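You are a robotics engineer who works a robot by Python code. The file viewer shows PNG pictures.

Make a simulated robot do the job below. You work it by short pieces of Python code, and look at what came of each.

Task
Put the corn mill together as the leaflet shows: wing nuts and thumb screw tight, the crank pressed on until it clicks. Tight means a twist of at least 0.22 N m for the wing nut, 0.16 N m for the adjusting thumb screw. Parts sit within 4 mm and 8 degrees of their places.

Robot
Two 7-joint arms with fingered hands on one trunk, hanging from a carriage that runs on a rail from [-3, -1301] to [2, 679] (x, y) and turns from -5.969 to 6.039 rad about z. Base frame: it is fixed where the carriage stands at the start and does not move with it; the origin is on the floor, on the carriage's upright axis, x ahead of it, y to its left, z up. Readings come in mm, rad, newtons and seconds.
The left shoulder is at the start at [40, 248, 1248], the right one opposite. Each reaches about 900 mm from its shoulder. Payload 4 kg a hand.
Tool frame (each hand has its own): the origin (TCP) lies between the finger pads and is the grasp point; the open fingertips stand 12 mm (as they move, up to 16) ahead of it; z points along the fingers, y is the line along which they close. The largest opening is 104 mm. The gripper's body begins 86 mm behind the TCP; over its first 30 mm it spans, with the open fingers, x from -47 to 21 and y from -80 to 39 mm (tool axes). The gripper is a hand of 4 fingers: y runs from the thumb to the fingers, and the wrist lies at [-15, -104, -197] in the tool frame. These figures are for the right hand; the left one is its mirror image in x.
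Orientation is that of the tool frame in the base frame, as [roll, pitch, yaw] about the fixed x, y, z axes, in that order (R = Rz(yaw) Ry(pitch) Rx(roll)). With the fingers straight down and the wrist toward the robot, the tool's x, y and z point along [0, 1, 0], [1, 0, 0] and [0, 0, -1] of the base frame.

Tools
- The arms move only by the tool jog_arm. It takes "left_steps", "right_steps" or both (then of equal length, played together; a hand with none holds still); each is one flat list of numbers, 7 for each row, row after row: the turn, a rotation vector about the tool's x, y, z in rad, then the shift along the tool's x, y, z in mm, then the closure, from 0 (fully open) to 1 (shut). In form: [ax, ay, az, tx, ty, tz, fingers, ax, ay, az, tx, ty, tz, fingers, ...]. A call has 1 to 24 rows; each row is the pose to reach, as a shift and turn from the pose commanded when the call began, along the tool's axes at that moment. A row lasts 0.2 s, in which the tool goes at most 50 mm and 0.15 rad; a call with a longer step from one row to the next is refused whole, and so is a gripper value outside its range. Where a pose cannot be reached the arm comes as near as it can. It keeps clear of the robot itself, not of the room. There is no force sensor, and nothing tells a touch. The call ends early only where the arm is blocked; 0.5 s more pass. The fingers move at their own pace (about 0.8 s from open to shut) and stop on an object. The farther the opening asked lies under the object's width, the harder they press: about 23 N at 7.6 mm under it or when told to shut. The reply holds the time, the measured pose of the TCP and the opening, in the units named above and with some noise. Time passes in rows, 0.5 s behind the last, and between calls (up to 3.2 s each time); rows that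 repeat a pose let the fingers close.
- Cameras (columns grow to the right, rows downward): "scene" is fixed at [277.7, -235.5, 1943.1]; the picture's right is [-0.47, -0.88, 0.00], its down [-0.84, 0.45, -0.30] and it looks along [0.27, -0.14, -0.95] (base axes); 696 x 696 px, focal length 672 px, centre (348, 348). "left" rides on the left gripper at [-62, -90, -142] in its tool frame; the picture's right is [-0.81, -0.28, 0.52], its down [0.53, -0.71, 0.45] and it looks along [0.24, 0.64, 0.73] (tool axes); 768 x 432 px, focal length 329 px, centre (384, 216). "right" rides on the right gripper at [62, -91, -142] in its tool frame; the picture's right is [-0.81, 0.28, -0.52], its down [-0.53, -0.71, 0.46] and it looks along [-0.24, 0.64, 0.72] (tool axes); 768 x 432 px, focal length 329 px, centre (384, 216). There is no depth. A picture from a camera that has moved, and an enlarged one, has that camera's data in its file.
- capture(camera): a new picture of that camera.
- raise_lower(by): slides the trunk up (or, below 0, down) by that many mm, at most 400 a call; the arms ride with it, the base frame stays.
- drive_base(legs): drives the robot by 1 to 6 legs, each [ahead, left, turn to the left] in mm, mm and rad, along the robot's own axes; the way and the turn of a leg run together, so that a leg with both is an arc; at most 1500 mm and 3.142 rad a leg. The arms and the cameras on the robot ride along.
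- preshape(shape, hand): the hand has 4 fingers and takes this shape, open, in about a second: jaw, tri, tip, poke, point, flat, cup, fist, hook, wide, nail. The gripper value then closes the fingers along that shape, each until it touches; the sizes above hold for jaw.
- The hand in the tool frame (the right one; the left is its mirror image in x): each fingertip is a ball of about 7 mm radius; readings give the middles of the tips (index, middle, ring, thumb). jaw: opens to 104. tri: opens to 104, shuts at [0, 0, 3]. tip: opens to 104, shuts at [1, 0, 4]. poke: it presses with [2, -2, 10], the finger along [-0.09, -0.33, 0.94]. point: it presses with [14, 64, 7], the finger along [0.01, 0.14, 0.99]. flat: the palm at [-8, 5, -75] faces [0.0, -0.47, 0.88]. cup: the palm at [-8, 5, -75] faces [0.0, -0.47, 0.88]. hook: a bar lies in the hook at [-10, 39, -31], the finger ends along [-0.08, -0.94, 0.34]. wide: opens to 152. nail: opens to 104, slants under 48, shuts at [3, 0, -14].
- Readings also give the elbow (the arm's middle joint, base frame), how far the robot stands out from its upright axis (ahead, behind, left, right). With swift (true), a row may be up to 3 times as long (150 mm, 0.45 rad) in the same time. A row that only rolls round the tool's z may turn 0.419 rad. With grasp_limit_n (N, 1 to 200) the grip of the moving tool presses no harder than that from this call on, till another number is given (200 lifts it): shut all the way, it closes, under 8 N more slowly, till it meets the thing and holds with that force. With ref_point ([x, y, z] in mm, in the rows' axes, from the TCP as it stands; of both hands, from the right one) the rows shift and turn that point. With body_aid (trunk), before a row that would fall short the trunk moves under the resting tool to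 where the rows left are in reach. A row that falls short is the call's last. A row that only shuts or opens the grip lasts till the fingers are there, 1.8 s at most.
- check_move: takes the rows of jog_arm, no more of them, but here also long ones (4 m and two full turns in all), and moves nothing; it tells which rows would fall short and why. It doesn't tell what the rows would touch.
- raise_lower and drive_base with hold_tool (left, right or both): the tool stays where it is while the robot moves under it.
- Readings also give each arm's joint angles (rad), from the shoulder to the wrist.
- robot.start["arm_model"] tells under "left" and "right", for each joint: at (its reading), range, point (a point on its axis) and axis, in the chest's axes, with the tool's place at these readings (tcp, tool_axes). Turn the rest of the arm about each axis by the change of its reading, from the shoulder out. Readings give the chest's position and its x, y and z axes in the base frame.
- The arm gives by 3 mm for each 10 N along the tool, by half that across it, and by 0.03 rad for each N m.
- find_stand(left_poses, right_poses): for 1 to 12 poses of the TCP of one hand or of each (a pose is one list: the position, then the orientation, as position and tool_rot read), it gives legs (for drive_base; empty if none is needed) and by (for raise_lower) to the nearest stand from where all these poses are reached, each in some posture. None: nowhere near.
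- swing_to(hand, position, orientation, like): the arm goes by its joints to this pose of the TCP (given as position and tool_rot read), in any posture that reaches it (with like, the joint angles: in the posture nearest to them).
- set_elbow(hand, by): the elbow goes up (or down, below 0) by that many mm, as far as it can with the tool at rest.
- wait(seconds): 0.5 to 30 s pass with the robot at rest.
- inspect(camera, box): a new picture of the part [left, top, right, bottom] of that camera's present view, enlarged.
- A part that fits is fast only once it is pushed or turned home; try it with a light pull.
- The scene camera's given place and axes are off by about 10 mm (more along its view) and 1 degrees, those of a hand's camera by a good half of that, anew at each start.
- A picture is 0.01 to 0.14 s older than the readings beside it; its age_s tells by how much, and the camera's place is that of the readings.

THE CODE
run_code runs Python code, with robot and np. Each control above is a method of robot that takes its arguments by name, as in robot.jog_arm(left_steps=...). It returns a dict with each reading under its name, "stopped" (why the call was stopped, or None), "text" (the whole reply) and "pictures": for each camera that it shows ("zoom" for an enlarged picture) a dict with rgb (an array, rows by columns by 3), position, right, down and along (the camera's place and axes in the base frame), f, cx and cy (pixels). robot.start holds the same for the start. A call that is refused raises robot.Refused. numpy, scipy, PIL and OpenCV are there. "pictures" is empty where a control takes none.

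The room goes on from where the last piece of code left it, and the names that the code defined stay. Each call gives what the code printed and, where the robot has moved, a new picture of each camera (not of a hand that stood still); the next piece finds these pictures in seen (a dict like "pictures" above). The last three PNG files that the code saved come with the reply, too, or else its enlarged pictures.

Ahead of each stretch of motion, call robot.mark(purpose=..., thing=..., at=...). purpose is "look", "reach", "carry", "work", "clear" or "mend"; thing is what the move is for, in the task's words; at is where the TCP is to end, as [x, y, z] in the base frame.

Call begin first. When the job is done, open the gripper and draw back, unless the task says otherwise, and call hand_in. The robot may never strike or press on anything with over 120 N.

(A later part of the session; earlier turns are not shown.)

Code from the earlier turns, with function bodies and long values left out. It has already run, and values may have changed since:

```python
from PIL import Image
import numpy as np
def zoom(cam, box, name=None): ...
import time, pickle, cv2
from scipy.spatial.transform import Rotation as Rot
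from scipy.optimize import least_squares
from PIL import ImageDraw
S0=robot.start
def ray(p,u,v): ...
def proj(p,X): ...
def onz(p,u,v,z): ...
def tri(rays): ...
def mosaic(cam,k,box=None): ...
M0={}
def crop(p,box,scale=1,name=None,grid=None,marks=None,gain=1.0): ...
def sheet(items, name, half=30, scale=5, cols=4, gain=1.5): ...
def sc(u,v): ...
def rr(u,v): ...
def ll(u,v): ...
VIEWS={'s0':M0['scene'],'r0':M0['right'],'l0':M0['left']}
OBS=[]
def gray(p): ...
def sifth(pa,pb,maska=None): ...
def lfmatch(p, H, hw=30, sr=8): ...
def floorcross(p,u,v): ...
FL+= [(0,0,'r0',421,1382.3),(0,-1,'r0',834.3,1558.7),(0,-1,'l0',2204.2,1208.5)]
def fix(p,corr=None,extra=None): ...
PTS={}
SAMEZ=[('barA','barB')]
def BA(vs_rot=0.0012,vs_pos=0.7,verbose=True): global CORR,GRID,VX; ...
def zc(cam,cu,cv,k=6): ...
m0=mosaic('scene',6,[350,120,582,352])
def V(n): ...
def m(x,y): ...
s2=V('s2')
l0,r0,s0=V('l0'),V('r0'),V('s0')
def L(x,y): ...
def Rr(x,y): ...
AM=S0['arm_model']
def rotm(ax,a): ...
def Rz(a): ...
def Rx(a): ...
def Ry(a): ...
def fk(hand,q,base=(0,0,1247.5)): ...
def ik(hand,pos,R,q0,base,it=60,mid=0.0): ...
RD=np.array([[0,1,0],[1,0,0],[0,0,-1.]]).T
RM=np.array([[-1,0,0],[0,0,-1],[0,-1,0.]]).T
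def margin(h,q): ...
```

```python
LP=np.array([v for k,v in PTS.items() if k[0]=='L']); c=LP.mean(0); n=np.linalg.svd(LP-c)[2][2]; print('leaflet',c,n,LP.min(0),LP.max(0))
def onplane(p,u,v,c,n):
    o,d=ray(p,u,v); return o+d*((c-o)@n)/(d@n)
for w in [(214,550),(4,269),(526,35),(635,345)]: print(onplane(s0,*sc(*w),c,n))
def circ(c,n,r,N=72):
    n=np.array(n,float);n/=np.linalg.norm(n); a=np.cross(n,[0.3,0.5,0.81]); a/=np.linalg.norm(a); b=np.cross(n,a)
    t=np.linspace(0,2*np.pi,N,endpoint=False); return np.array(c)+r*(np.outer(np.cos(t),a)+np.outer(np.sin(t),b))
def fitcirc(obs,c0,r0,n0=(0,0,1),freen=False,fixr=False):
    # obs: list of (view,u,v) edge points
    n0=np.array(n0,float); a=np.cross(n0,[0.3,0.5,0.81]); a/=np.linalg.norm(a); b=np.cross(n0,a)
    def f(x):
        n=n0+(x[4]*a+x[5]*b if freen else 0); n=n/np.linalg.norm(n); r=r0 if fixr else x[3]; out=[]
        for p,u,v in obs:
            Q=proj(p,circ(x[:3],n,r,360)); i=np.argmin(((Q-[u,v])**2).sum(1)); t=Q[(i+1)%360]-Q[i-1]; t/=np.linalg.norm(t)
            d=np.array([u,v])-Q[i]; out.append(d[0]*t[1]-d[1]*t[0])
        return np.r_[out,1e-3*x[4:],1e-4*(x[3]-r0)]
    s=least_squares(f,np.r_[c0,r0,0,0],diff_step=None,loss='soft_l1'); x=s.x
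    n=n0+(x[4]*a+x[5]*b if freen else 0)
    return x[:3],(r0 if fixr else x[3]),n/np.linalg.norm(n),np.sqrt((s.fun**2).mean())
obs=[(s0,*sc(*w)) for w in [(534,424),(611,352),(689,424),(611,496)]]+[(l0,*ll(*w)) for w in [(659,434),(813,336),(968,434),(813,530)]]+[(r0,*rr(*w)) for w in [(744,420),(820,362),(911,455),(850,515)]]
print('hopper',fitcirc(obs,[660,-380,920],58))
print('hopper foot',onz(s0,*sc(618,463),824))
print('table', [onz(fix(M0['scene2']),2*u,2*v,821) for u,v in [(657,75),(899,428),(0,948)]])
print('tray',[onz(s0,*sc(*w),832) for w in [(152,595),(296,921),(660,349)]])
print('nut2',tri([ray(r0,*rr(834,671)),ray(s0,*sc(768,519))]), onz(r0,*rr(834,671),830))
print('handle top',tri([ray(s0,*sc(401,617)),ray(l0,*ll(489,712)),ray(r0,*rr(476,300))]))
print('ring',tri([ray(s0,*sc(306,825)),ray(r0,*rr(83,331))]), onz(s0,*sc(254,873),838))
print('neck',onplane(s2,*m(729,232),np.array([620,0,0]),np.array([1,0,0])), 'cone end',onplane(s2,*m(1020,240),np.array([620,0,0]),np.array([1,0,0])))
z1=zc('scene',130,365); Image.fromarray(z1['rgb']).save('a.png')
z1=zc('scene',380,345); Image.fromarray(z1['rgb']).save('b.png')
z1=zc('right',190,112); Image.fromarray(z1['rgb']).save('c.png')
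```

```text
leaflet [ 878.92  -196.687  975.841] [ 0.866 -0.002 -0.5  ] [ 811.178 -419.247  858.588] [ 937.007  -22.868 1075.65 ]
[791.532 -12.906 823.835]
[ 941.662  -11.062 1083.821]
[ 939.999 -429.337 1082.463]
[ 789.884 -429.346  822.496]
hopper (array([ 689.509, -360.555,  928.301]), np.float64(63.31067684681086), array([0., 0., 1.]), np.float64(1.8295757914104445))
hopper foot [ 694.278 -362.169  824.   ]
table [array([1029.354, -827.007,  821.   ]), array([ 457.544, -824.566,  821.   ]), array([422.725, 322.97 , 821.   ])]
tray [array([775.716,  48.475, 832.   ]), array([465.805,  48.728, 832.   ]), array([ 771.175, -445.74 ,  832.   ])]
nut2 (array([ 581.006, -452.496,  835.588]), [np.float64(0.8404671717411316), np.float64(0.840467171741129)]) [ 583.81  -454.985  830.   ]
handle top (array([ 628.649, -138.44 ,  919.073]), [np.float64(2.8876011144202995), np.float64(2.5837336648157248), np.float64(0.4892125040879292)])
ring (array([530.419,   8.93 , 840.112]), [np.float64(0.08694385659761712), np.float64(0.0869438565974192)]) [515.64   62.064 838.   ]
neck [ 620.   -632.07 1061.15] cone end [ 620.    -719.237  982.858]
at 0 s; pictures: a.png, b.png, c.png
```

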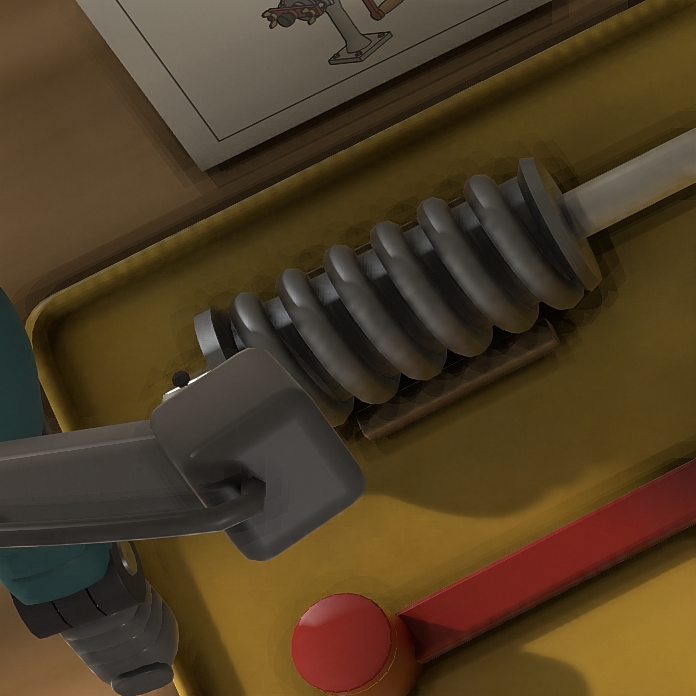

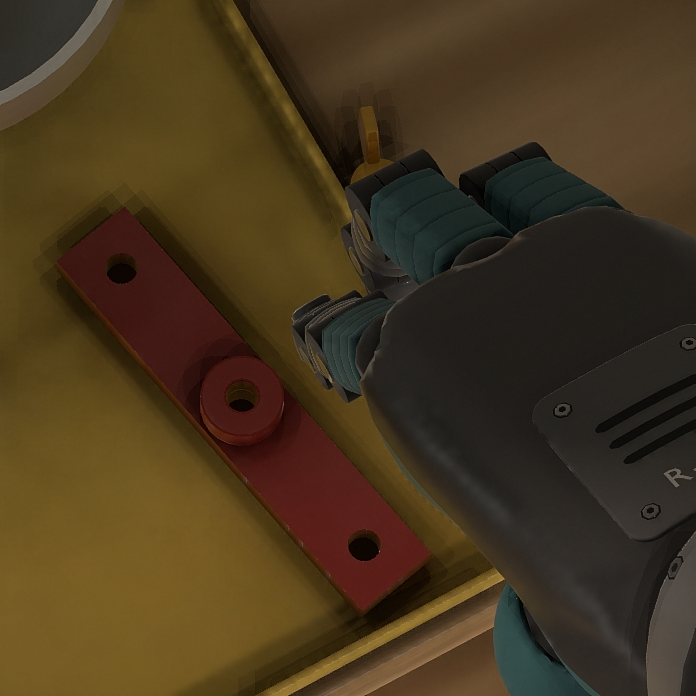

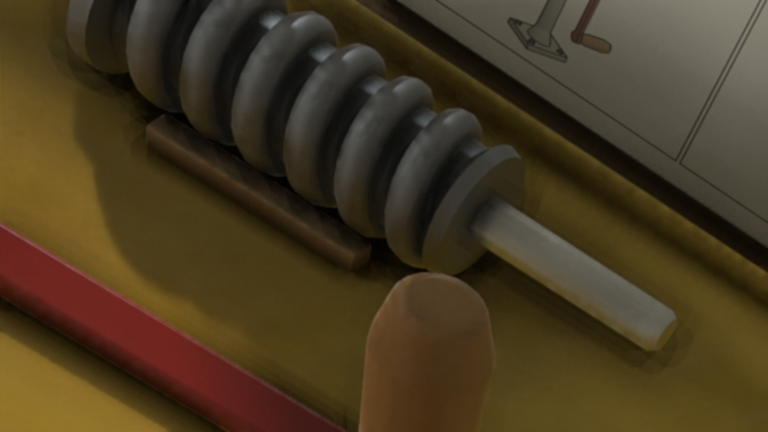

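```python
from scipy.spatial.transform import Slerp
from scipy.interpolate import PchipInterpolator
ST=dict(S0); LOG=[]
def pose(h,st=None):
    st=st or ST; return np.array(st[h+'_position'],float),Rot.from_euler('xyz',st[h+'_tool_rot']).as_matrix()
CMD={h:list(pose(h)) for h in ('left','right')}
for h in CMD: CMD[h][1]=RD.copy()
CL={'left':0.0,'right':0.0}
def upd(r,show=True,hands=('left',)):
    global ST
    for k,v in r.items():
        if k not in('pictures',): ST[k]=v
    LOG.append({k:v for k,v in r.items() if k!='pictures'})
    if show:
        print('t',r.get('time'),'stopped',r.get('stopped'))
        for h in hands:
            p,R=pose(h); print(h,p,'dev',p-CMD[h][0],'rotdev',Rot.from_matrix(R@CMD[h][1].T).as_rotvec(),'gap',ST[h+'_finger_gap'],'\n q',ST[h+'_joint angles'],'elbow',ST[h+'_elbow'],'\n tips',ST[h+'_fingertips'])
        print('base',ST['robot x, y, heading'],ST['chest position'])
    return r
def plan(h,wps,v=40,w=0.13,ease=True):
    # wps: (pos,R or None,closure or None) ; smooth path from the commanded pose
    P=[CMD[h][0]];Rs=[CMD[h][1]];C=[CL[h]]
    for wp in wps:
        wp=list(wp)+[None]*(3-len(wp))
        P.append(P[-1] if wp[0] is None else np.array(wp[0],float)); Rs.append(Rs[-1] if wp[1] is None else wp[1]); C.append(C[-1] if wp[2] is None else wp[2])
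    P=np.array(P); RR=Rot.from_matrix(np.array(Rs))
    d=[max(np.linalg.norm(P[i+1]-P[i])/v,(RR[i+1]*RR[i].inv()).magnitude()/w,1e-3) for i in range(len(P)-1)]
    s=np.r_[0,np.cumsum(d)]
    fp=PchipInterpolator(s,P) if len(P)>2 else (lambda t: np.array([np.interp(t,s,P[:,k]) for k in range(3)]).T)
    sl=Slerp(s,RR); n=max(1,int(np.ceil(s[-1])))
    while True:
        if ease and n>=3:
            wt=np.ones(n); wt[0]=0.55; wt[-1]=0.45
            if n>=6: wt[-2]=0.8
            t=np.cumsum(wt)/wt.sum()*s[-1]
        else: t=np.arange(1,n+1)/n*s[-1]
        t=np.clip(t,0,s[-1]); pp=fp(t); rr_=sl(t)
        dp=np.linalg.norm(np.diff(np.r_[P[:1],pp],axis=0),axis=1).max()
        ra=Rot.concatenate([RR[0],rr_]); dr=(ra[1:]*ra[:-1].inv()).magnitude().max()
        if dp<=min(49,v*1.2) and dr<=max(w*1.12,0): break
        n+=1
    return [(pp[i],rr_[i].as_matrix(),float(np.interp(t[i],s,C))) for i in range(n)]
def flat(h,rows):
    p0,R0=CMD[h]; out=[]
    for p,R,c in rows: out+=list(Rot.from_matrix(R0.T@R).as_rotvec())+list(R0.T@(p-p0))+[c]
    return [float(x) for x in out]
def run(h,rows,show=True,**kw):
    for i in range(0,len(rows),24):
        ch=rows[i:i+24]
        r=robot.jog_arm(**{h+'_steps':flat(h,ch)},**kw)
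        CMD[h]=[np.array(ch[-1][0]),ch[-1][1]]; CL[h]=ch[-1][2]
        upd(r,show and (i+24>=len(rows) or bool(r['stopped'])),(h,))
        if r['stopped']: print(r['text']); break
    return r
def chk(h,rows):
    if len(rows)>24: rows=[rows[int(round(i))] for i in np.linspace(0,len(rows)-1,24)]
    return robot.check_move(**{h+'_steps':flat(h,rows)})['text']
def gap(g): return float(np.clip(1-g/104,0,1))
rows=plan('left',[([700,-28,980],RD,gap(72))],v=45)
print(len(rows),chk('left',rows))
robot.mark(purpose='reach',thing='auger',at=[718,-28,846])
r=run('left',rows)
print(r['text'])
```

```text
9 every row is in reach
left fingertips at the last pose, as now bent (base frame): [[757.0, -34.0, 976.0], [758.0, -17.0, 975.0], [759.0, 0.0, 979.0], [640.0, -28.0, 977.0]]
t 2.3 stopped None
left [702.4 -29.6 976. ] dev [ 2.4 -1.6 -4. ] rotdev [-0.001  0.003 -0.001] gap 68.6 
 q [1.272, 0.066, -1.265, 1.012, 0.654, -1.244, 0.953] elbow [356.0, 241.1, 1160.4] 
 tips [[-5.8, 43.4, 3.5], [11.0, 43.1, 3.6], [27.2, 42.8, 0.2], [-0.4, -43.8, 2.7]]
base [1.8, -5.8, 0.003] [1.0, -0.2, 1247.4]
time: 2.3
left_position: [702.4, -29.6, 976.0]
left_tool_rot: [-3.139, 0.001, 1.57]
left_finger_gap: 68.6
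left_shape: jaw
left_fingertips: [[-5.8, 43.4, 3.5], [11.0, 43.1, 3.6], [27.2, 42.8, 0.2], [-0.4, -43.8, 2.7]]
left_joint angles: [1.272, 0.066, -1.265, 1.012, 0.654, -1.244, 0.953]
left_elbow: [356.0, 241.1, 1160.4]
right_position: [400.3, -366.3, 1195.9]
right_tool_rot: [-3.14, 0.002, 1.572]
right_finger_gap: 103.4
right_shape: jaw
right_fingertips: [[5.8, 57.6, 3.7], [-11.2, 59.0, 3.8], [-26.9, 59.8, 0.2], [0.4, -59.7, 2.4]]
right_joint angles: [0.377, 1.138, 0.309, 2.335, 1.271, -1.866, 0.595]
right_elbow: [113.9, -547.0, 1139.5]
left joints allow a turn about the tool's z of: [1.222, -0.698]
trunk travel left (down, up): [-450.0, 313.0]
robot x, y, heading: [1.8, -5.8, 0.003]
stands out: [774.0, 94.0, 320.0, 628.0]
chest position: [1.0, -0.2, 1247.4]
chest axes: [[1.0, 0.0, 0.0001], [0.0, 1.0, 0.0], [-0.0001, 0.0, 1.0]]
at 2 s; pictures: scene, left
```

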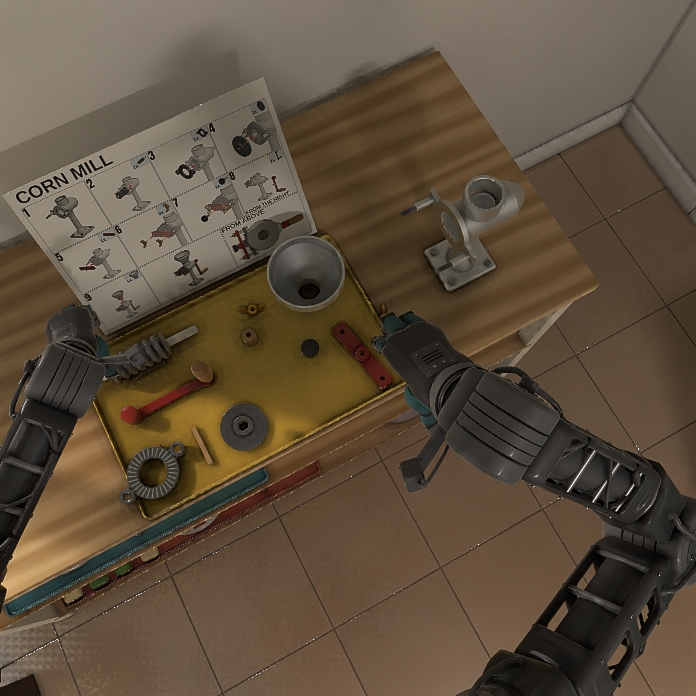

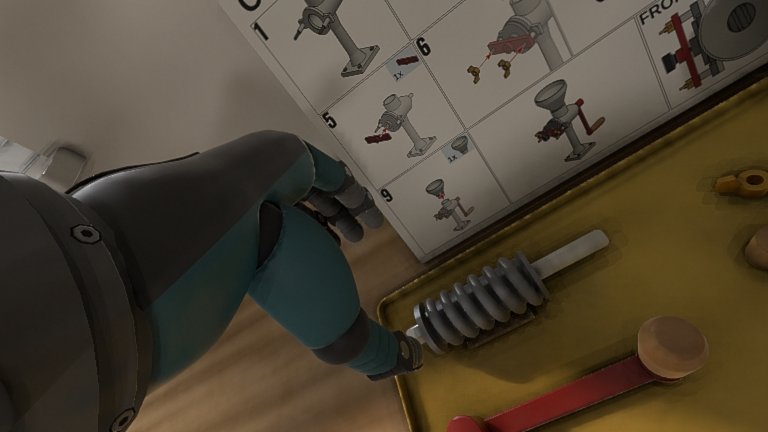

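```python
def leafH(p):
    LP=np.array([v for k,v in PTS.items() if k[0]=='L']); 
    A=proj(V('s0'),LP)-0.5; ok=(LP-p['position'])@p['along']>20
    B=proj(p,LP[ok])-0.5
    return cv2.findHomography(A[ok],B,0)[0]
def addview(name,p,leaf=True):
    VIEWS[name]=p; VX.pop(name,None)
    global OBS
    OBS[:]=[o for o in OBS if o[1]!=name]
    if leaf:
        o=lfmatch(p,leafH(fix(p)),sr=25)
        for i,q in o.items(): OBS.append((f'L{i}',name,q[0],q[1],0.5))
        print(name,'leaflet pts',len(o))
def vis(name,keys=None,mg=30):
    p=V(name); H,W=p['rgb'].shape[:2]; out=[]
    for k,X in PTS.items():
        if k[0]=='L' or (keys and k not in keys): continue
        if (X-p['position'])@p['along']<20: continue
        u,v=proj(p,X)[0]
        if mg<u<W-mg and mg<v<H-mg: out.append((k,p,u,v))
    return out
addview('l1',mosaic('left',2))
sheet(vis('l1',mg=5),'a.png',half=50,scale=3)
z1=zc('left',575,255); Image.fromarray(np.clip(z1['rgb']*1.8,0,255).astype('uint8')).save('b.png')
z2=zc('left',440,330); Image.fromarray(np.clip(z2['rgb']*1.8,0,255).astype('uint8')).save('c.png')
```

```text
l1 leaflet pts 14
at 2 s; pictures: a.png, b.png, c.png
```

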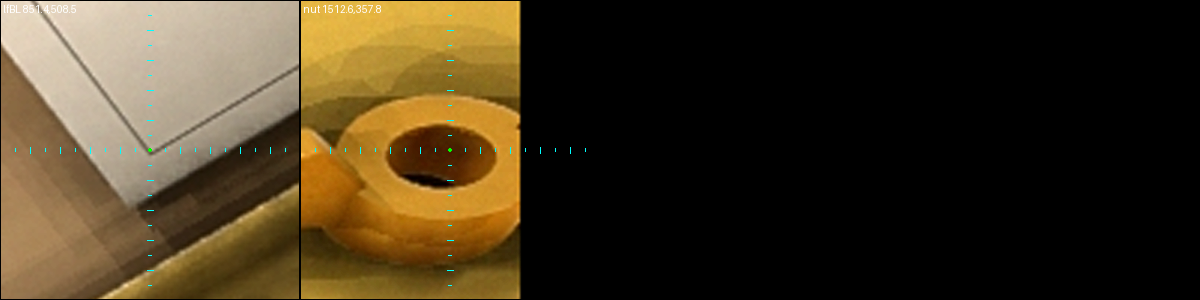

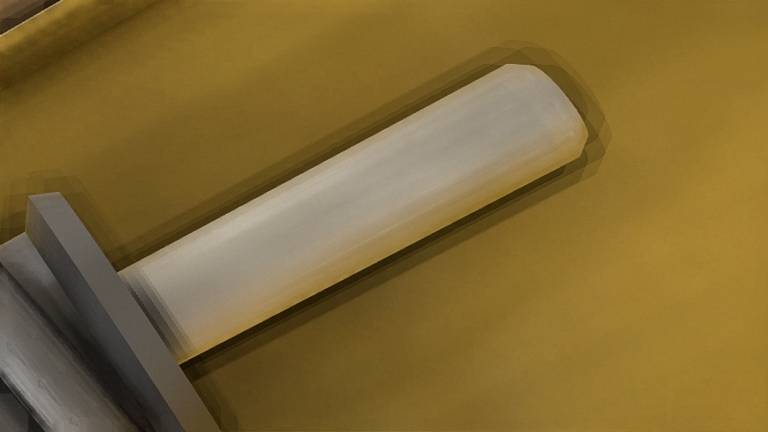

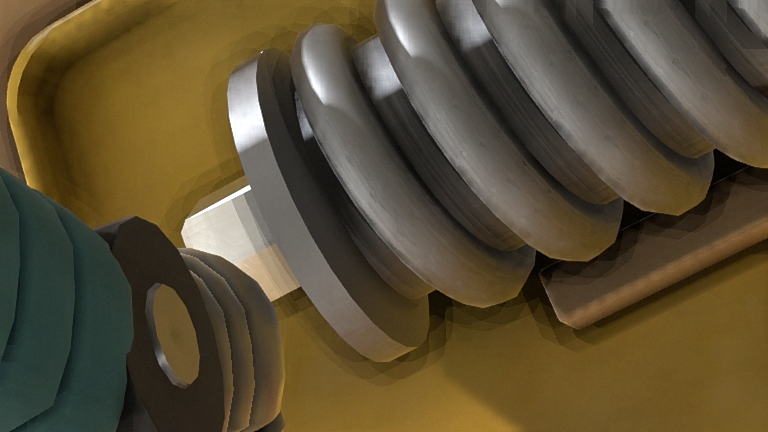

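```python
def ob(pt,view,du,dv,s=0.7):
    u,v=proj(V(view),PTS[pt])[0]; OBS.append((pt,view,u+du,v+dv,s))
ob('lfBL','l1',0.3,1.7); ob('nut','l1',-3,2)
s=BA(); print(VX)
def overlay(p,curves,box=None,scale=1,name=None,gain=1.6,col=(0,255,0),grid=None):
    H,W=p['rgb'].shape[:2]
    if box is None:
        Q=np.vstack([proj(p,c) for c in curves]); box=[max(0,Q[:,0].min()-40),max(0,Q[:,1].min()-40),min(W,Q[:,0].max()+40),min(H,Q[:,1].max()+40)]
        scale=min(4,1000/max(box[2]-box[0],box[3]-box[1]))
    box=[int(b) for b in box]
    im=crop(p,box,scale,None,grid,gain=gain); d=ImageDraw.Draw(im)
    for c in curves:
        for u,v in proj(p,c):
            x,y=(u-box[0])*scale,(v-box[1])*scale; d.ellipse([x-.8,y-.8,x+.8,y+.8],fill=col)
    if name: im.save(name); print(name,'box',box,'scale',round(scale,3))
    return im
l0,r0,s0,l1=V('l0'),V('r0'),V('s0'),V('l1')
T=tri([ray(l0,*L(808,138)),ray(r0,*Rr(932,650))])[0]; B=tri([ray(l0,*L(145,498)),ray(r0,*Rr(130,134))])[0]; print(T,B)
def augc(T,B):
    a=(T-B)/np.linalg.norm(T-B)
    return [circ(T-a*2,a,7,24),circ(T-a*57,a,22),circ(T-a*62,a,22),circ(B+a*16,a,22),circ(B+a*21,a,22),circ(B,a,8,24)]
overlay(l1,augc(T,B),name='a.png'); overlay(r0,augc(T,B),name='b.png'); _=overlay(s0,augc(T,B),name='c.png')
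```

```text
cost 7.259970171683281 grid [436.404 -74.866 332.592  -0.002]
scene [-1.424 -0.302  0.34 ] [-9.051  1.023 -8.711] sd [0.123 0.119 0.258] [3.753 3.78  4.662]
left [-0.106 -0.767 -0.228] [ 0.361 -1.835 -4.051] sd [0.187 0.175 0.215] [3.439 3.47  4.162]
right [-0.309  0.128  0.022] [-0.218  0.826  0.622] sd [0.202 0.153 0.214] [3.44  3.459 4.326]
{'s0': 0.07, 'r0': 0.1, 'l0': 0.07, 'l1': 0.08, 'floor': 0.21}
barA [ 597.475 -377.429  832.07 ] [4.305 3.622 3.535]
barB [ 491.685 -399.289  832.085] [4.294 3.567 3.546]
barC [ 544.617 -388.361  842.32 ] [4.357 3.594 4.022]
cyl [ 665.08  -230.925  847.4  ] [4.228 3.677 3.629]
hexh [ 529.691 -153.278  840.251] [4.184 3.566 3.661]
hub [634.073   4.167 851.82 ] [4.266 3.726 3.573]
lfBL [795.289 -18.481 829.929] [4.325 3.96  3.584]
lug1 [546.917 -40.605 840.462] [4.225 3.628 3.635]
nut [ 709.263 -257.624  833.36 ] [4.241 3.74  3.527]
screw [ 589.206 -312.167  864.374] [4.225 3.593 3.596]
{'r0': array([-0.   ,  0.   ,  0.   , -0.004,  0.016,  0.006]), 'l0': array([-0.   , -0.   , -0.001, -0.019,  0.098,  0.156]), 'l1': array([ 0.   , -0.   ,  0.001,  0.027, -0.133, -0.196])}
[ 718.849 -157.114  846.425] [717.95   21.037 846.176]
a.png box [771, 418, 1254, 749] scale 2.071
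b.png box [489, 203, 992, 575] scale 1.989
c.png box [355, 1020, 829, 1333] scale 2.107
at 2 s; pictures: a.png, b.png, c.png
```

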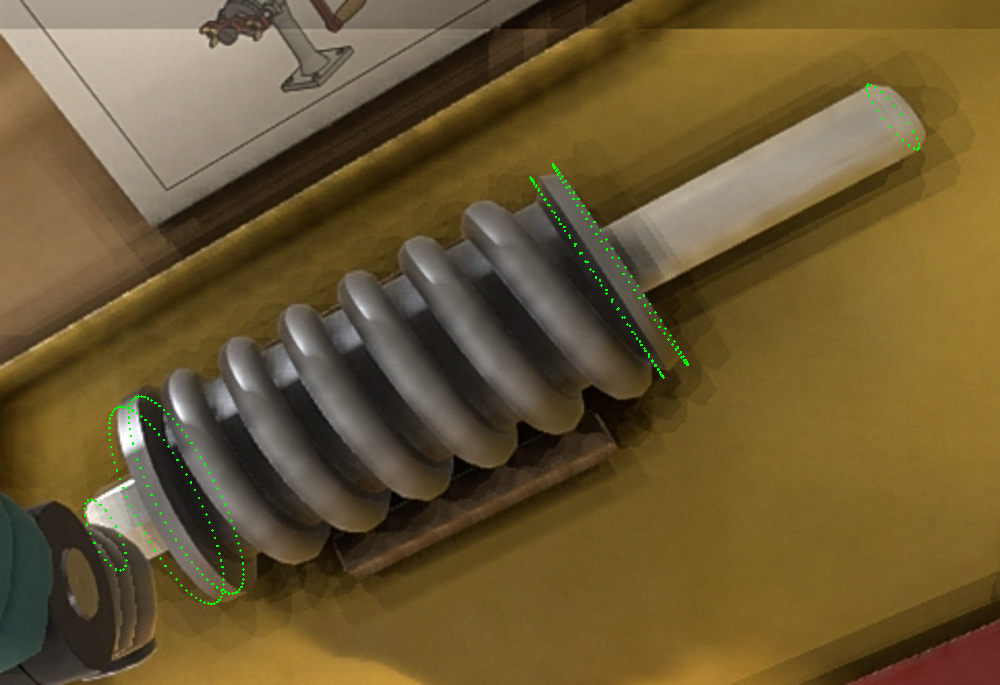

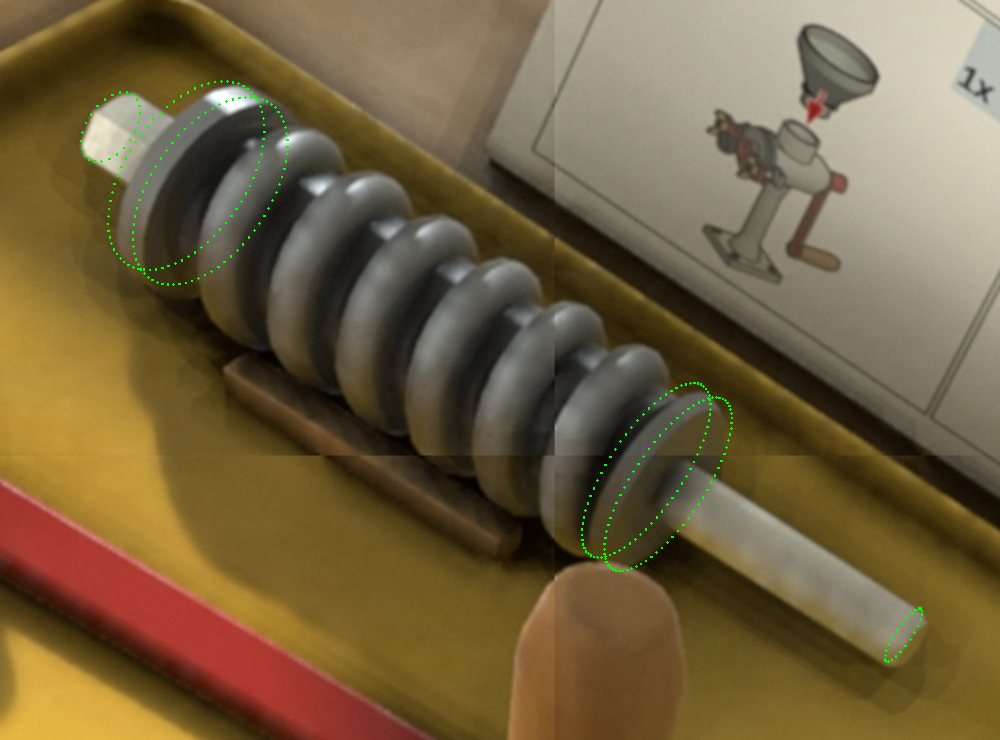

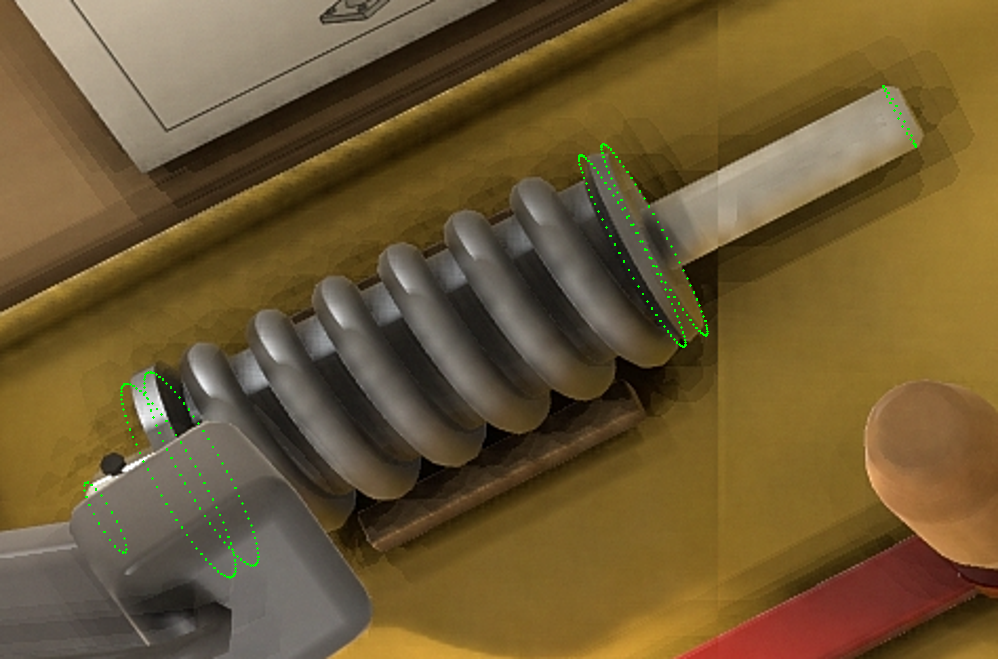

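```python
def tips(h,st=None):
    st=st or ST; p,R=pose(h,st); return p+np.array(st[h+'_fingertips'])@R.T
def ball(p,c,r=7,N=24): return circ(c,np.array(c)-p['position'],r,N)
overlay(l1,[ball(l1,t) for t in tips('left')],name='a.png',gain=2.2)
overlay(l0,[ball(l0,t) for t in tips('left',S0)],name='b.png',gain=2.2)
rr0=mosaic('right',3,[256,144,512,432]); rr0=fix(rr0)
_=overlay(rr0,[ball(rr0,t) for t in tips('right')],name='c.png',gain=2)
```

```text
a.png box [609, 379, 900, 795] scale 2.405
b.png box [912, 536, 1352, 1276] scale 1.353
c.png box [188, 91, 638, 844] scale 1.328
at 2 s; pictures: a.png, b.png, c.png
```

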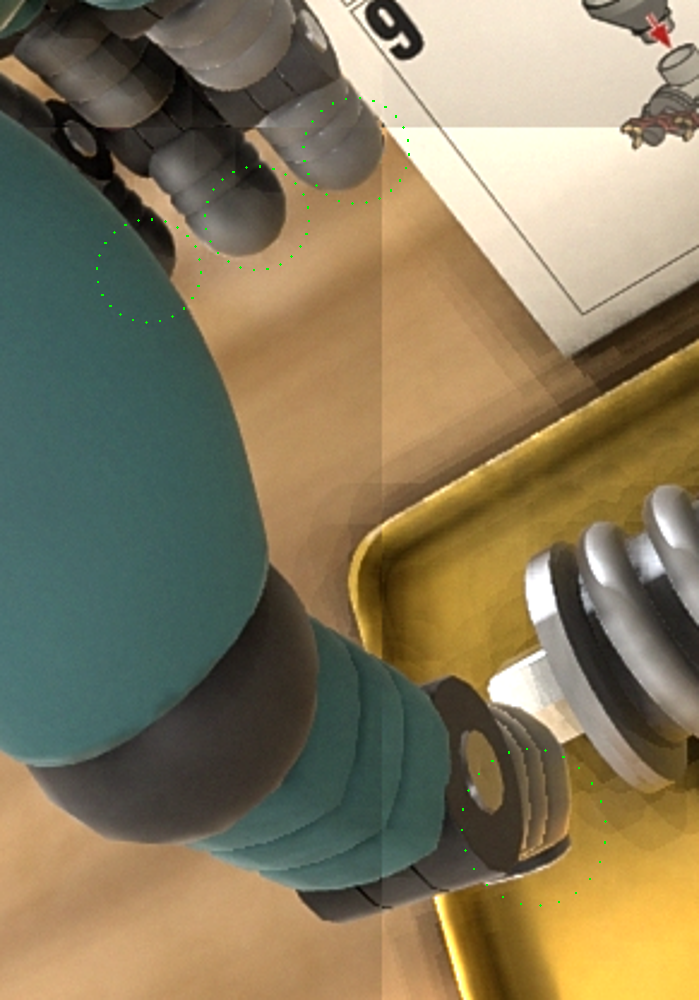

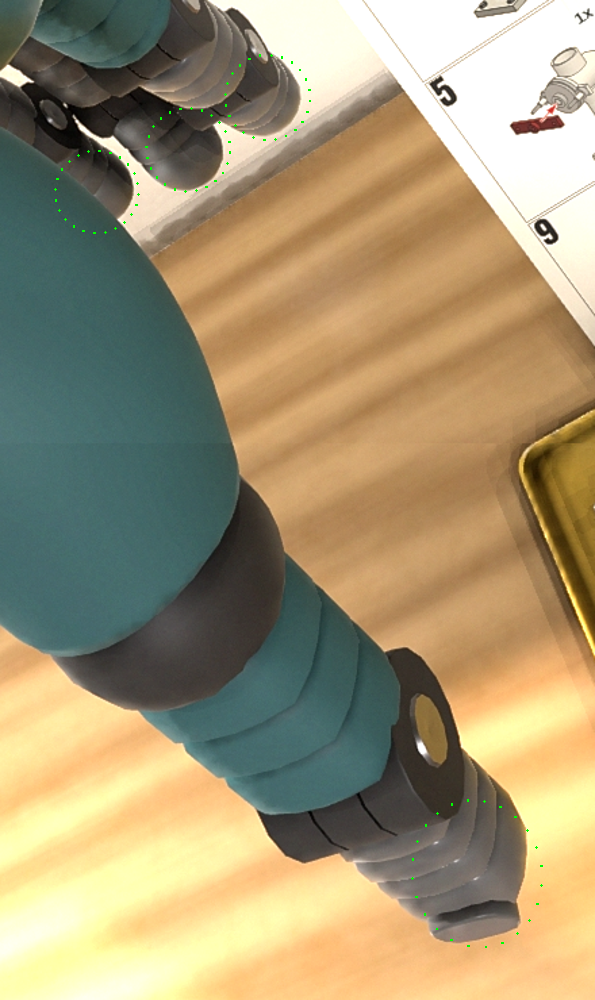

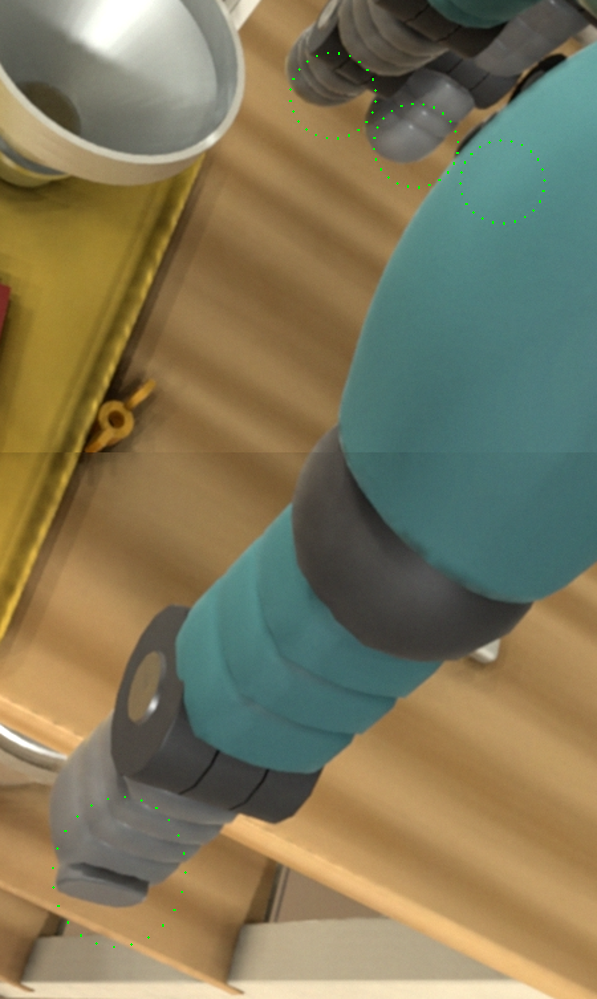

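```python
def follow(h,q,base,wps,n=8):
    p0,R0=fk(h,q,base)[:2]; worst=0; mg=9
    for p1,R1 in wps:
        rv=Rot.from_matrix(R1@R0.T).as_rotvec()
        for a in np.linspace(0,1,n+1)[1:]:
            q,e,er=ik(h,p0+a*(np.array(p1)-p0),Rot.from_rotvec(a*rv).as_matrix()@R0,q,base,mid=.1,it=30)
            worst=max(worst,e+300*er); mg=min(mg,margin(h,q))
        p0,R0=np.array(p1,float),R1
    return q,round(worst,1),round(mg,2)
for base in [(-400,-0.4,1247),(-380,-0.45,1247),(-420,-0.3,1247)]:
    q=np.array(ST['left_joint angles']); q,_,_=ik('left',np.array([700,-28,980.]),RD,q,base,mid=.1); print(base)
    for nm,p,yaw in [('aug',(718,-30,848),0),('augin',(620,-560,1000),0),('ring',(530,10,840),17),('disc',(530,-153,838),-45),('bar',(545,-388,832),-78),('nut',(709,-258,838),-20),('nut2',(582,-454,836),0),('nut2',(582,-454,836),-90),('screw',(589,-312,860),-90)]:
        R=Rz(np.radians(yaw))@RD
        q,w,mg=follow('left',q,base,[(np.array(p)+[0,0,100],R),(p,R)]); el=fk('left',q,base)[2][3]
        w2=mg2=None
        if not nm.startswith('aug'): q,w2,mg2=follow('left',q,base,[(np.array(p)+[0,0,120],R),((620,-500,1000),RM),((620,-565,1000),RM)])
        print(' ',nm,w,mg,el,w2,mg2,q)
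```

```text
(-400, -0.4, 1247)
  aug 0.0 0.85 [ 313.453   81.439 1203.835] None None [ 0.851  1.432 -1.314  1.444  1.058 -0.552  0.745]
  augin 0.0 0.42 [ 458.907 -198.528 1231.984] None None [ 1.529  0.458 -1.648  1.552  0.886 -1.45   1.57 ]
  ring 0.0 0.21 [ 220.339  123.91  1292.873] 0.0 0.29 [ 0.816  0.723 -0.883  1.557  1.591 -0.915  2.412]
  disc 0.0 0.34 [ 266.657  110.106 1264.499] 0.0 0.32 [ 0.741  0.67  -0.761  1.557  1.513 -0.987  2.41 ]
  bar 0.0 0.57 [ 343.222    5.633 1088.262] 0.0 0.55 [ 0.766  0.69  -0.804  1.557  1.54  -0.961  2.412]
  nut 0.0 0.74 [ 362.603   16.191 1135.116] 0.0 0.59 [ 0.794  0.709 -0.849  1.557  1.569 -0.935  2.412]
  nut2 0.0 0.51 [ 414.121  -99.671 1105.953] 0.0 0.44 [ 0.821  0.726 -0.891  1.557  1.596 -0.91   2.412]
  nut2 0.0 0.78 [ 382.86   -71.648 1071.542] 0.0 0.59 [ 0.815  0.723 -0.882  1.557  1.59  -0.915  2.412]
  screw 0.0 0.7 [ 339.329   21.243 1103.611] 0.0 0.59 [ 0.811  0.721 -0.877  1.557  1.587 -0.918  2.412]
(-380, -0.45, 1247)
  aug 0.0 0.79 [ 323.807   95.939 1213.312] None None [ 0.739  1.491 -1.234  1.509  0.994 -0.549  0.857]
  augin 0.0 0.4 [ 468.844 -197.267 1234.064] None None [ 1.537  0.472 -1.657  1.545  0.893 -1.462  1.596]
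  ring 0.0 0.17 [ 236.157  134.383 1299.453] 0.0 0.24 [ 0.817  0.76  -0.899  1.579  1.582 -0.874  2.458]
  disc 0.0 0.3 [ 283.835  119.604 1271.146] 0.0 0.28 [ 0.725  0.697 -0.751  1.579  1.491 -0.961  2.454]
  bar 0.0 0.54 [ 360.118   15.384 1092.952] 0.0 0.52 [ 0.748  0.715 -0.789  1.579  1.515 -0.938  2.456]
  nut 0.0 0.75 [ 376.05    28.457 1139.884] 0.0 0.54 [ 0.779  0.737 -0.839  1.579  1.546 -0.908  2.457]
  nut2 0.0 0.48 [ 428.638  -97.646 1107.651] 0.0 0.42 [ 0.813  0.758 -0.894  1.579  1.579 -0.877  2.458]
  nut2 0.0 0.81 [ 396.788  -61.844 1074.383] 0.0 0.54 [ 0.802  0.751 -0.876  1.579  1.568 -0.887  2.458]
  screw 0.0 0.72 [ 353.314   35.167 1110.079] 0.0 0.54 [ 0.79   0.744 -0.857  1.579  1.556 -0.898  2.457]
(-420, -0.3, 1247)
  aug 0.0 0.95 [ 290.965   64.58  1164.101] None None [ 0.728  1.259 -1.042  1.331  1.072 -0.648  0.538]
  augin 0.0 0.43 [ 436.766 -202.345 1226.287] None None [ 1.51   0.37  -1.623  1.499  0.873 -1.425  1.507]
  ring 0.0 0.28 [ 193.489  119.947 1270.952] 0.0 0.37 [ 0.859  0.612 -0.905  1.475  1.601 -0.973  2.342]
  disc 0.0 0.42 [ 231.332  108.042 1229.968] 0.0 0.4 [ 0.815  0.581 -0.831  1.475  1.548 -1.017  2.342]
  bar 0.0 0.64 [ 320.572   -9.207 1079.133] 0.0 0.62 [ 0.836  0.597 -0.866  1.475  1.573 -0.996  2.342]
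  nut 0.0 0.72 [ 344.816   -1.551 1126.331] 0.0 0.66 [ 0.85   0.606 -0.889  1.475  1.59  -0.982  2.342]
  nut2 0.0 0.56 [ 388.975 -104.417 1101.566] 0.0 0.47 [ 0.853  0.608 -0.894  1.475  1.593 -0.979  2.342]
  nut2 0.0 0.73 [ 361.469  -88.831 1066.45 ] 0.0 0.66 [ 0.859  0.612 -0.905  1.475  1.601 -0.973  2.342]
  screw 0.0 0.65 [ 320.848    0.411 1090.782] 0.0 0.63 [ 0.877  0.623 -0.934  1.475  1.621 -0.955  2.341]
at 2 s; pictures: none, as the robot has not moved
```

```python
robot.mark(purpose='reach',thing='auger',at=[718,-30,848])
r=robot.drive_base(legs=[[0,-400,0],[0,0,-0.4]],hold_tool='left'); upd(r); print(r['text'])
```

```text
t 14.3 stopped None
left [702.5 -28.2 975.7] dev [ 2.5 -0.2 -4.3] rotdev [ 0.002 -0.     0.003] gap 68.6 
 q [0.873, 1.614, -1.091, 1.66, 1.204, -0.791, 0.635] elbow [274.1, 108.9, 1250.2] 
 tips [[-5.8, 43.4, 3.5], [11.0, 43.1, 3.6], [27.2, 42.8, 0.2], [-0.2, -43.4, 2.3]]
base [1.5, -399.9, -0.397] [-1.0, -400.4, 1247.8]
time: 14.3
left_position: [702.5, -28.2, 975.7]
left_tool_rot: [-3.142, -0.002, 1.574]
left_finger_gap: 68.6
left_shape: jaw
left_fingertips: [[-5.8, 43.4, 3.5], [11.0, 43.1, 3.6], [27.2, 42.8, 0.2], [-0.2, -43.4, 2.3]]
left_joint angles: [0.873, 1.614, -1.091, 1.66, 1.204, -0.791, 0.635]
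left_elbow: [274.1, 108.9, 1250.2]
right_position: [228.5, -892.0, 1195.1]
right_tool_rot: [3.141, 0.0, 1.178]
right_finger_gap: 103.4
right_shape: jaw
right_fingertips: [[5.8, 57.6, 3.7], [-11.2, 59.0, 3.8], [-26.9, 59.8, 0.2], [0.4, -59.7, 2.4]]
right_joint angles: [0.375, 1.136, 0.311, 2.337, 1.271, -1.866, 0.595]
right_elbow: [-103.6, -951.4, 1140.3]
trunk travel left (down, up): [-449.0, 314.0]
robot x, y, heading: [1.5, -399.9, -0.397]
stands out: [571.0, 94.0, 674.0, 628.0]
chest position: [-1.0, -400.4, 1247.8]
chest axes: [[0.924, -0.3824, 0.0], [0.3824, 0.924, 0.0001], [0.0, -0.0001, 1.0]]
at 14 s; pictures: scene, right
```

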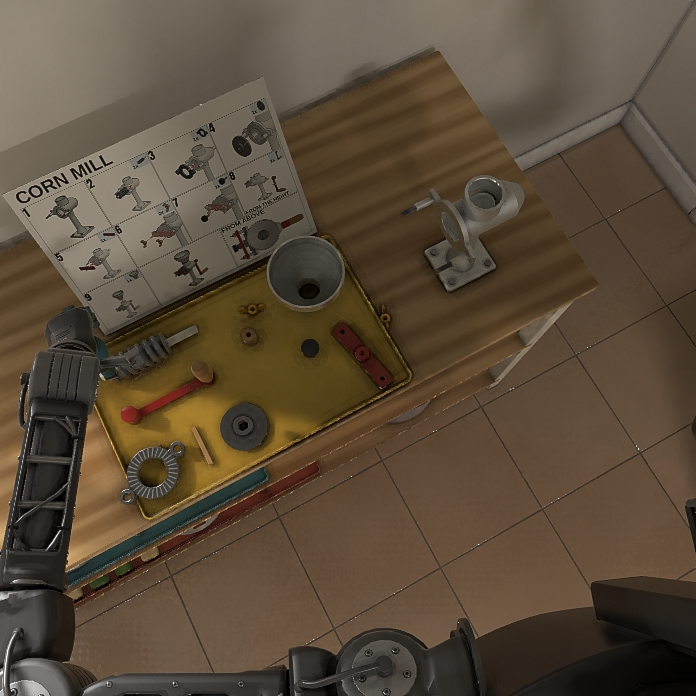

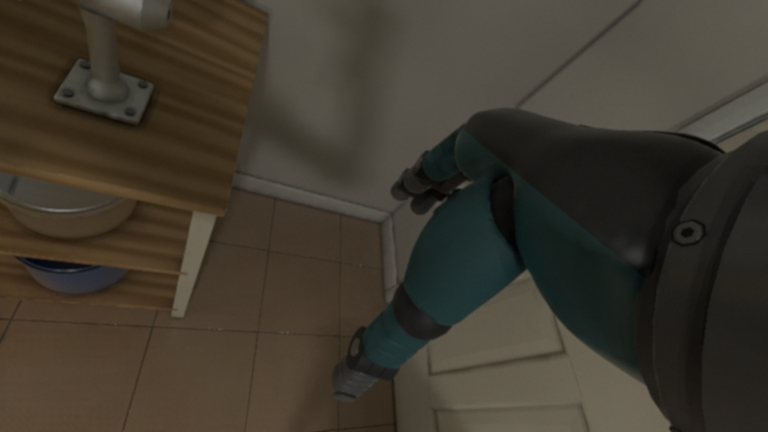

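```python
addview('l2',mosaic('left',2,[384,0,768,432]))
addview('r1',mosaic('right',4,[0,0,384,432]),leaf=False)
s2=V('s2')
BOLT={'bo1':m(329,689),'bo2':m(470,916),'bo3':m(747,774)}
for k,w in BOLT.items():
    PTS[k]=onz(s2,*w,835)
r1=V('r1')
def gridpt(i,j):
    g=GRID;c,s=np.cos(g[3]),np.sin(g[3]); return np.array([g[0]+g[2]*(c*i-s*j),g[1]+g[2]*(s*i+c*j),0])
it=[]
for i in range(-1,3):
    for j in range(-5,0):
        u,v=proj(r1,gridpt(i,j))[0]
        if 30<u<1500 and 700<v<1700: it.append((f'{i},{j}',r1,u,v))
sheet(vis('r1',BOLT)+it+[(k,s2,*w) for k,w in BOLT.items()],'a.png',half=50,scale=3)
crop(r1,[0,0,900,600],1.2,'b.png',50,gain=2)
z1=zc('scene',386,316); Image.fromarray(np.clip(z1['rgb']*1.8,0,255).astype('uint8')).save('c.png')
```

```text
l2 leaflet pts 7
at 14 s; pictures: a.png, b.png, c.png
```

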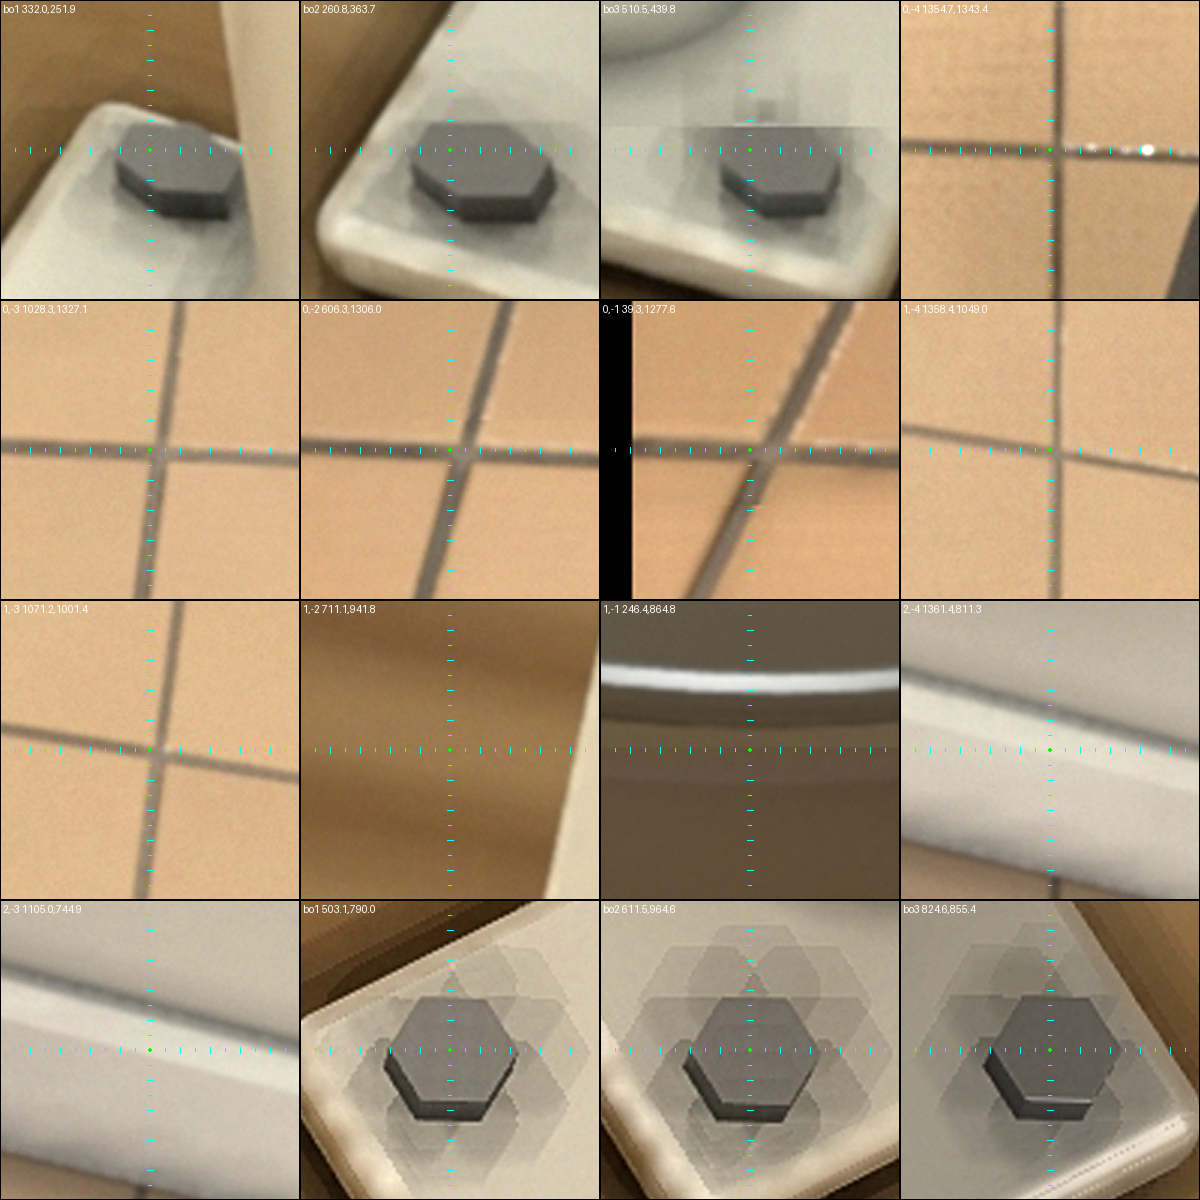

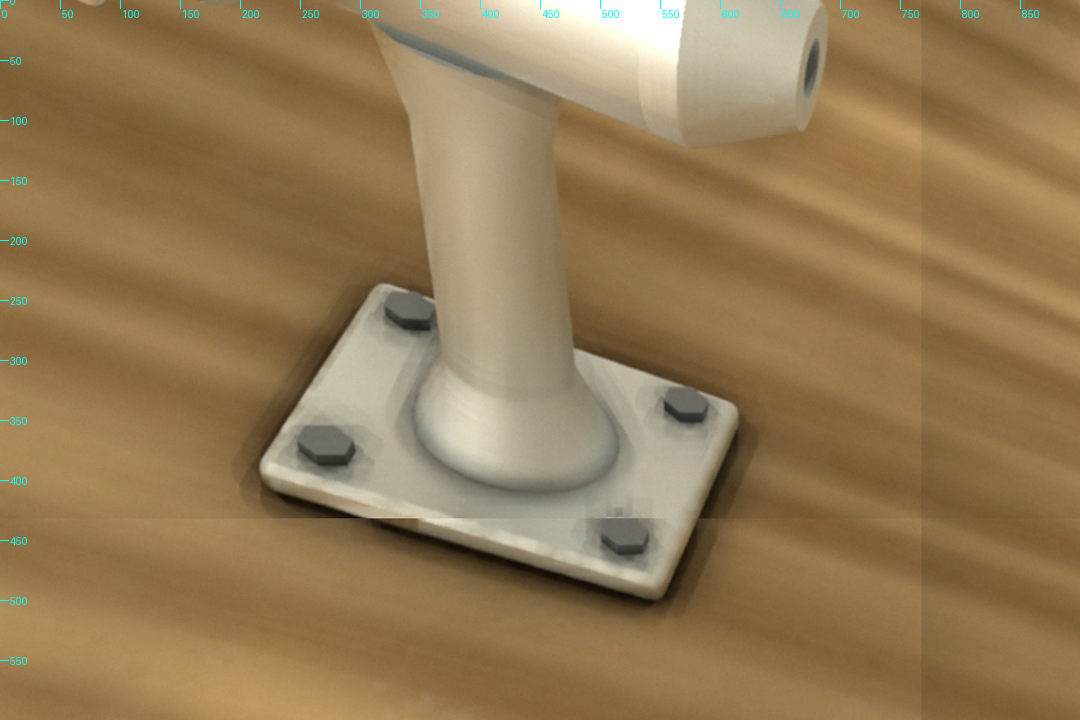

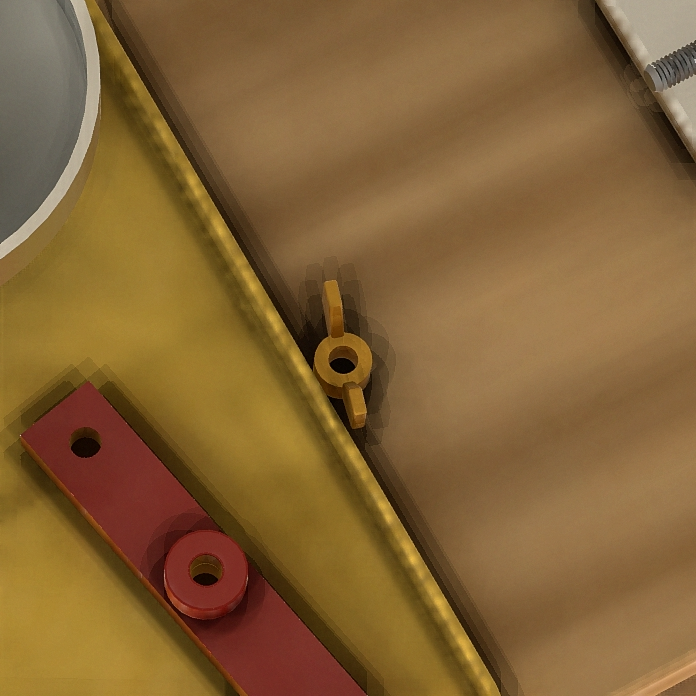

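```python
ob('bo1','r1',9.7,2.7);ob('bo2','r1',11,3.2);ob('bo3','r1',10.2,3.6)
ob('bo1','s2',.7,-.3);ob('bo2','s2',.7,0);ob('bo3','s2',1.3,-.7)
for (i,j),d in {(0,-4):(2.7,.7),(0,-3):(3.7,1.3),(0,-2):(5,1),(0,-1):(6,1),(1,-4):(2.7,1.3),(1,-3):(3.3,1.3)}.items():
    u,v=proj(r1,gridpt(i,j))[0]; FL.append((i,j,'r1',u+d[0],v+d[1]))
SAMEZ+= [('bo1','bo2'),('bo2','bo3')]
s=BA(); print(VX)
l0,r0,s0,l1,r1,s2=[V(n) for n in ('l0','r0','s0','l1','r1','s2')]
T=tri([ray(l0,*L(808,138)),ray(r0,*Rr(932,650))])[0]; B=tri([ray(l0,*L(145,498)),ray(r0,*Rr(130,134))])[0]; print(T,B)
cx=(PTS['bo1'][0]+PTS['bo2'][0])/2
print('rear hole',onplane(r1,812/1.2,67/1.2,np.array([cx,0,0]),np.array([1,0,0])))
print('bore',onplane(s2,*m(455,494),np.array([cx,0,0]),np.array([1,0,0])))
```

```text
cost 9.861075721253467 grid [431.467 -75.704 333.128  -0.001]
scene [-1.486 -0.251  0.277] [ -7.989   1.794 -12.359] sd [0.095 0.087 0.158] [3.112 3.522 3.588]
left [-0.184 -0.722 -0.26 ] [ 0.031 -1.008 -7.258] sd [0.147 0.132 0.135] [3.297 3.293 2.878]
right [-0.342  0.092 -0.054] [ 0.342  1.98  -2.987] sd [0.139 0.113 0.133] [3.006 3.113 2.976]
{'s0': 0.07, 'r0': 0.1, 'l0': 0.07, 's2': 0.14, 'l1': 0.09, 'l2': 0.04, 'r1': 0.19, 'floor': 0.21}
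barA [ 594.221 -378.046  833.416] [3.381 3.435 2.728]
barB [ 488.347 -400.045  833.433] [3.332 3.249 2.742]
barC [ 541.328 -389.035  843.716] [3.425 3.347 3.314]
bo1 [ 648.271 -594.649  836.49 ] [3.741 3.575 2.377]
bo2 [ 584.346 -594.62   836.396] [3.674 3.456 2.388]
bo3 [ 584.196 -668.746  836.331] [3.783 3.482 2.418]
cyl [ 661.823 -231.282  848.588] [3.351 3.565 2.808]
hexh [ 526.178 -153.639  841.59 ] [3.218 3.342 2.816]
hub [630.6     4.105 852.916] [3.275 3.59  2.767]
lfBL [792.025 -18.458 830.757] [3.428 3.882 2.801]
lug1 [543.34  -40.803 841.708] [3.212 3.421 2.797]
nut [ 706.038 -257.993  834.533] [3.367 3.648 2.703]
screw [ 585.937 -312.683  865.738] [3.324 3.415 2.768]
{'r0': array([-0.001,  0.   ,  0.   ,  0.173,  0.085,  0.026]), 'l0': array([-0.   ,  0.   , -0.001, -0.045,  0.198,  0.014]), 'l1': array([-0.   ,  0.   ,  0.001,  0.36 ,  0.352, -0.099]), 'l2': array([ 0.   , -0.   , -0.   , -0.311, -0.607,  0.02 ]), 'r1': array([ 0.   , -0.   , -0.   , -0.167, -0.047, -0.055])}
[ 715.607 -157.332  847.488] [714.575  21.059 847.123]
rear hole [ 616.308 -706.96  1005.741]
bore [ 616.308 -581.731 1005.929]
at 14 s; pictures: none, as the robot has not moved
```

```python
CMD['left']=[pose('left')[0],RD.copy()]
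rows=plan('left',[([715,-30,900],RD,gap(64)),([715,-30,849],RD,gap(64))],v=35)
print(chk('left',rows))
robot.mark(purpose='reach',thing='auger',at=[715,-30,849])
r=run('left',rows)
p=fix(mosaic('left',3,[256,144,512,432]))
overlay(p,[ball(p,t,6.5) for t in tips('left')]+augc(T,B)[3:],box=[0,0,768,864],scale=1,name='a.png',gain=2)
z1=zc('scene',120,350); Image.fromarray(np.clip(z1['rgb']*1.8,0,255).astype('uint8')).save('c.png')
```

```text
every row is in reach
left fingertips at the last pose, as now bent (base frame): [[756.0, -35.0, 846.0], [756.0, -18.0, 846.0], [756.0, -2.0, 850.0], [669.0, -29.0, 848.0]]
t 15.6 stopped None
left [712.  -31.4 848.5] dev [-3.  -1.4 -0.5] rotdev [ 0.002 -0.     0.003] gap 62.3 
 q [0.73, 1.424, -1.175, 1.459, 1.031, -0.572, 0.749] elbow [306.3, 82.8, 1199.3] 
 tips [[-6.3, 38.7, 3.8], [10.5, 39.6, 4.1], [27.2, 40.6, 0.5], [0.2, -39.9, 3.4]]
base [1.5, -399.9, -0.397] [-1.0, -400.5, 1247.8]
a.png box [0, 0, 768, 864] scale 1
at 16 s; pictures: scene, left, a.png, c.png
```

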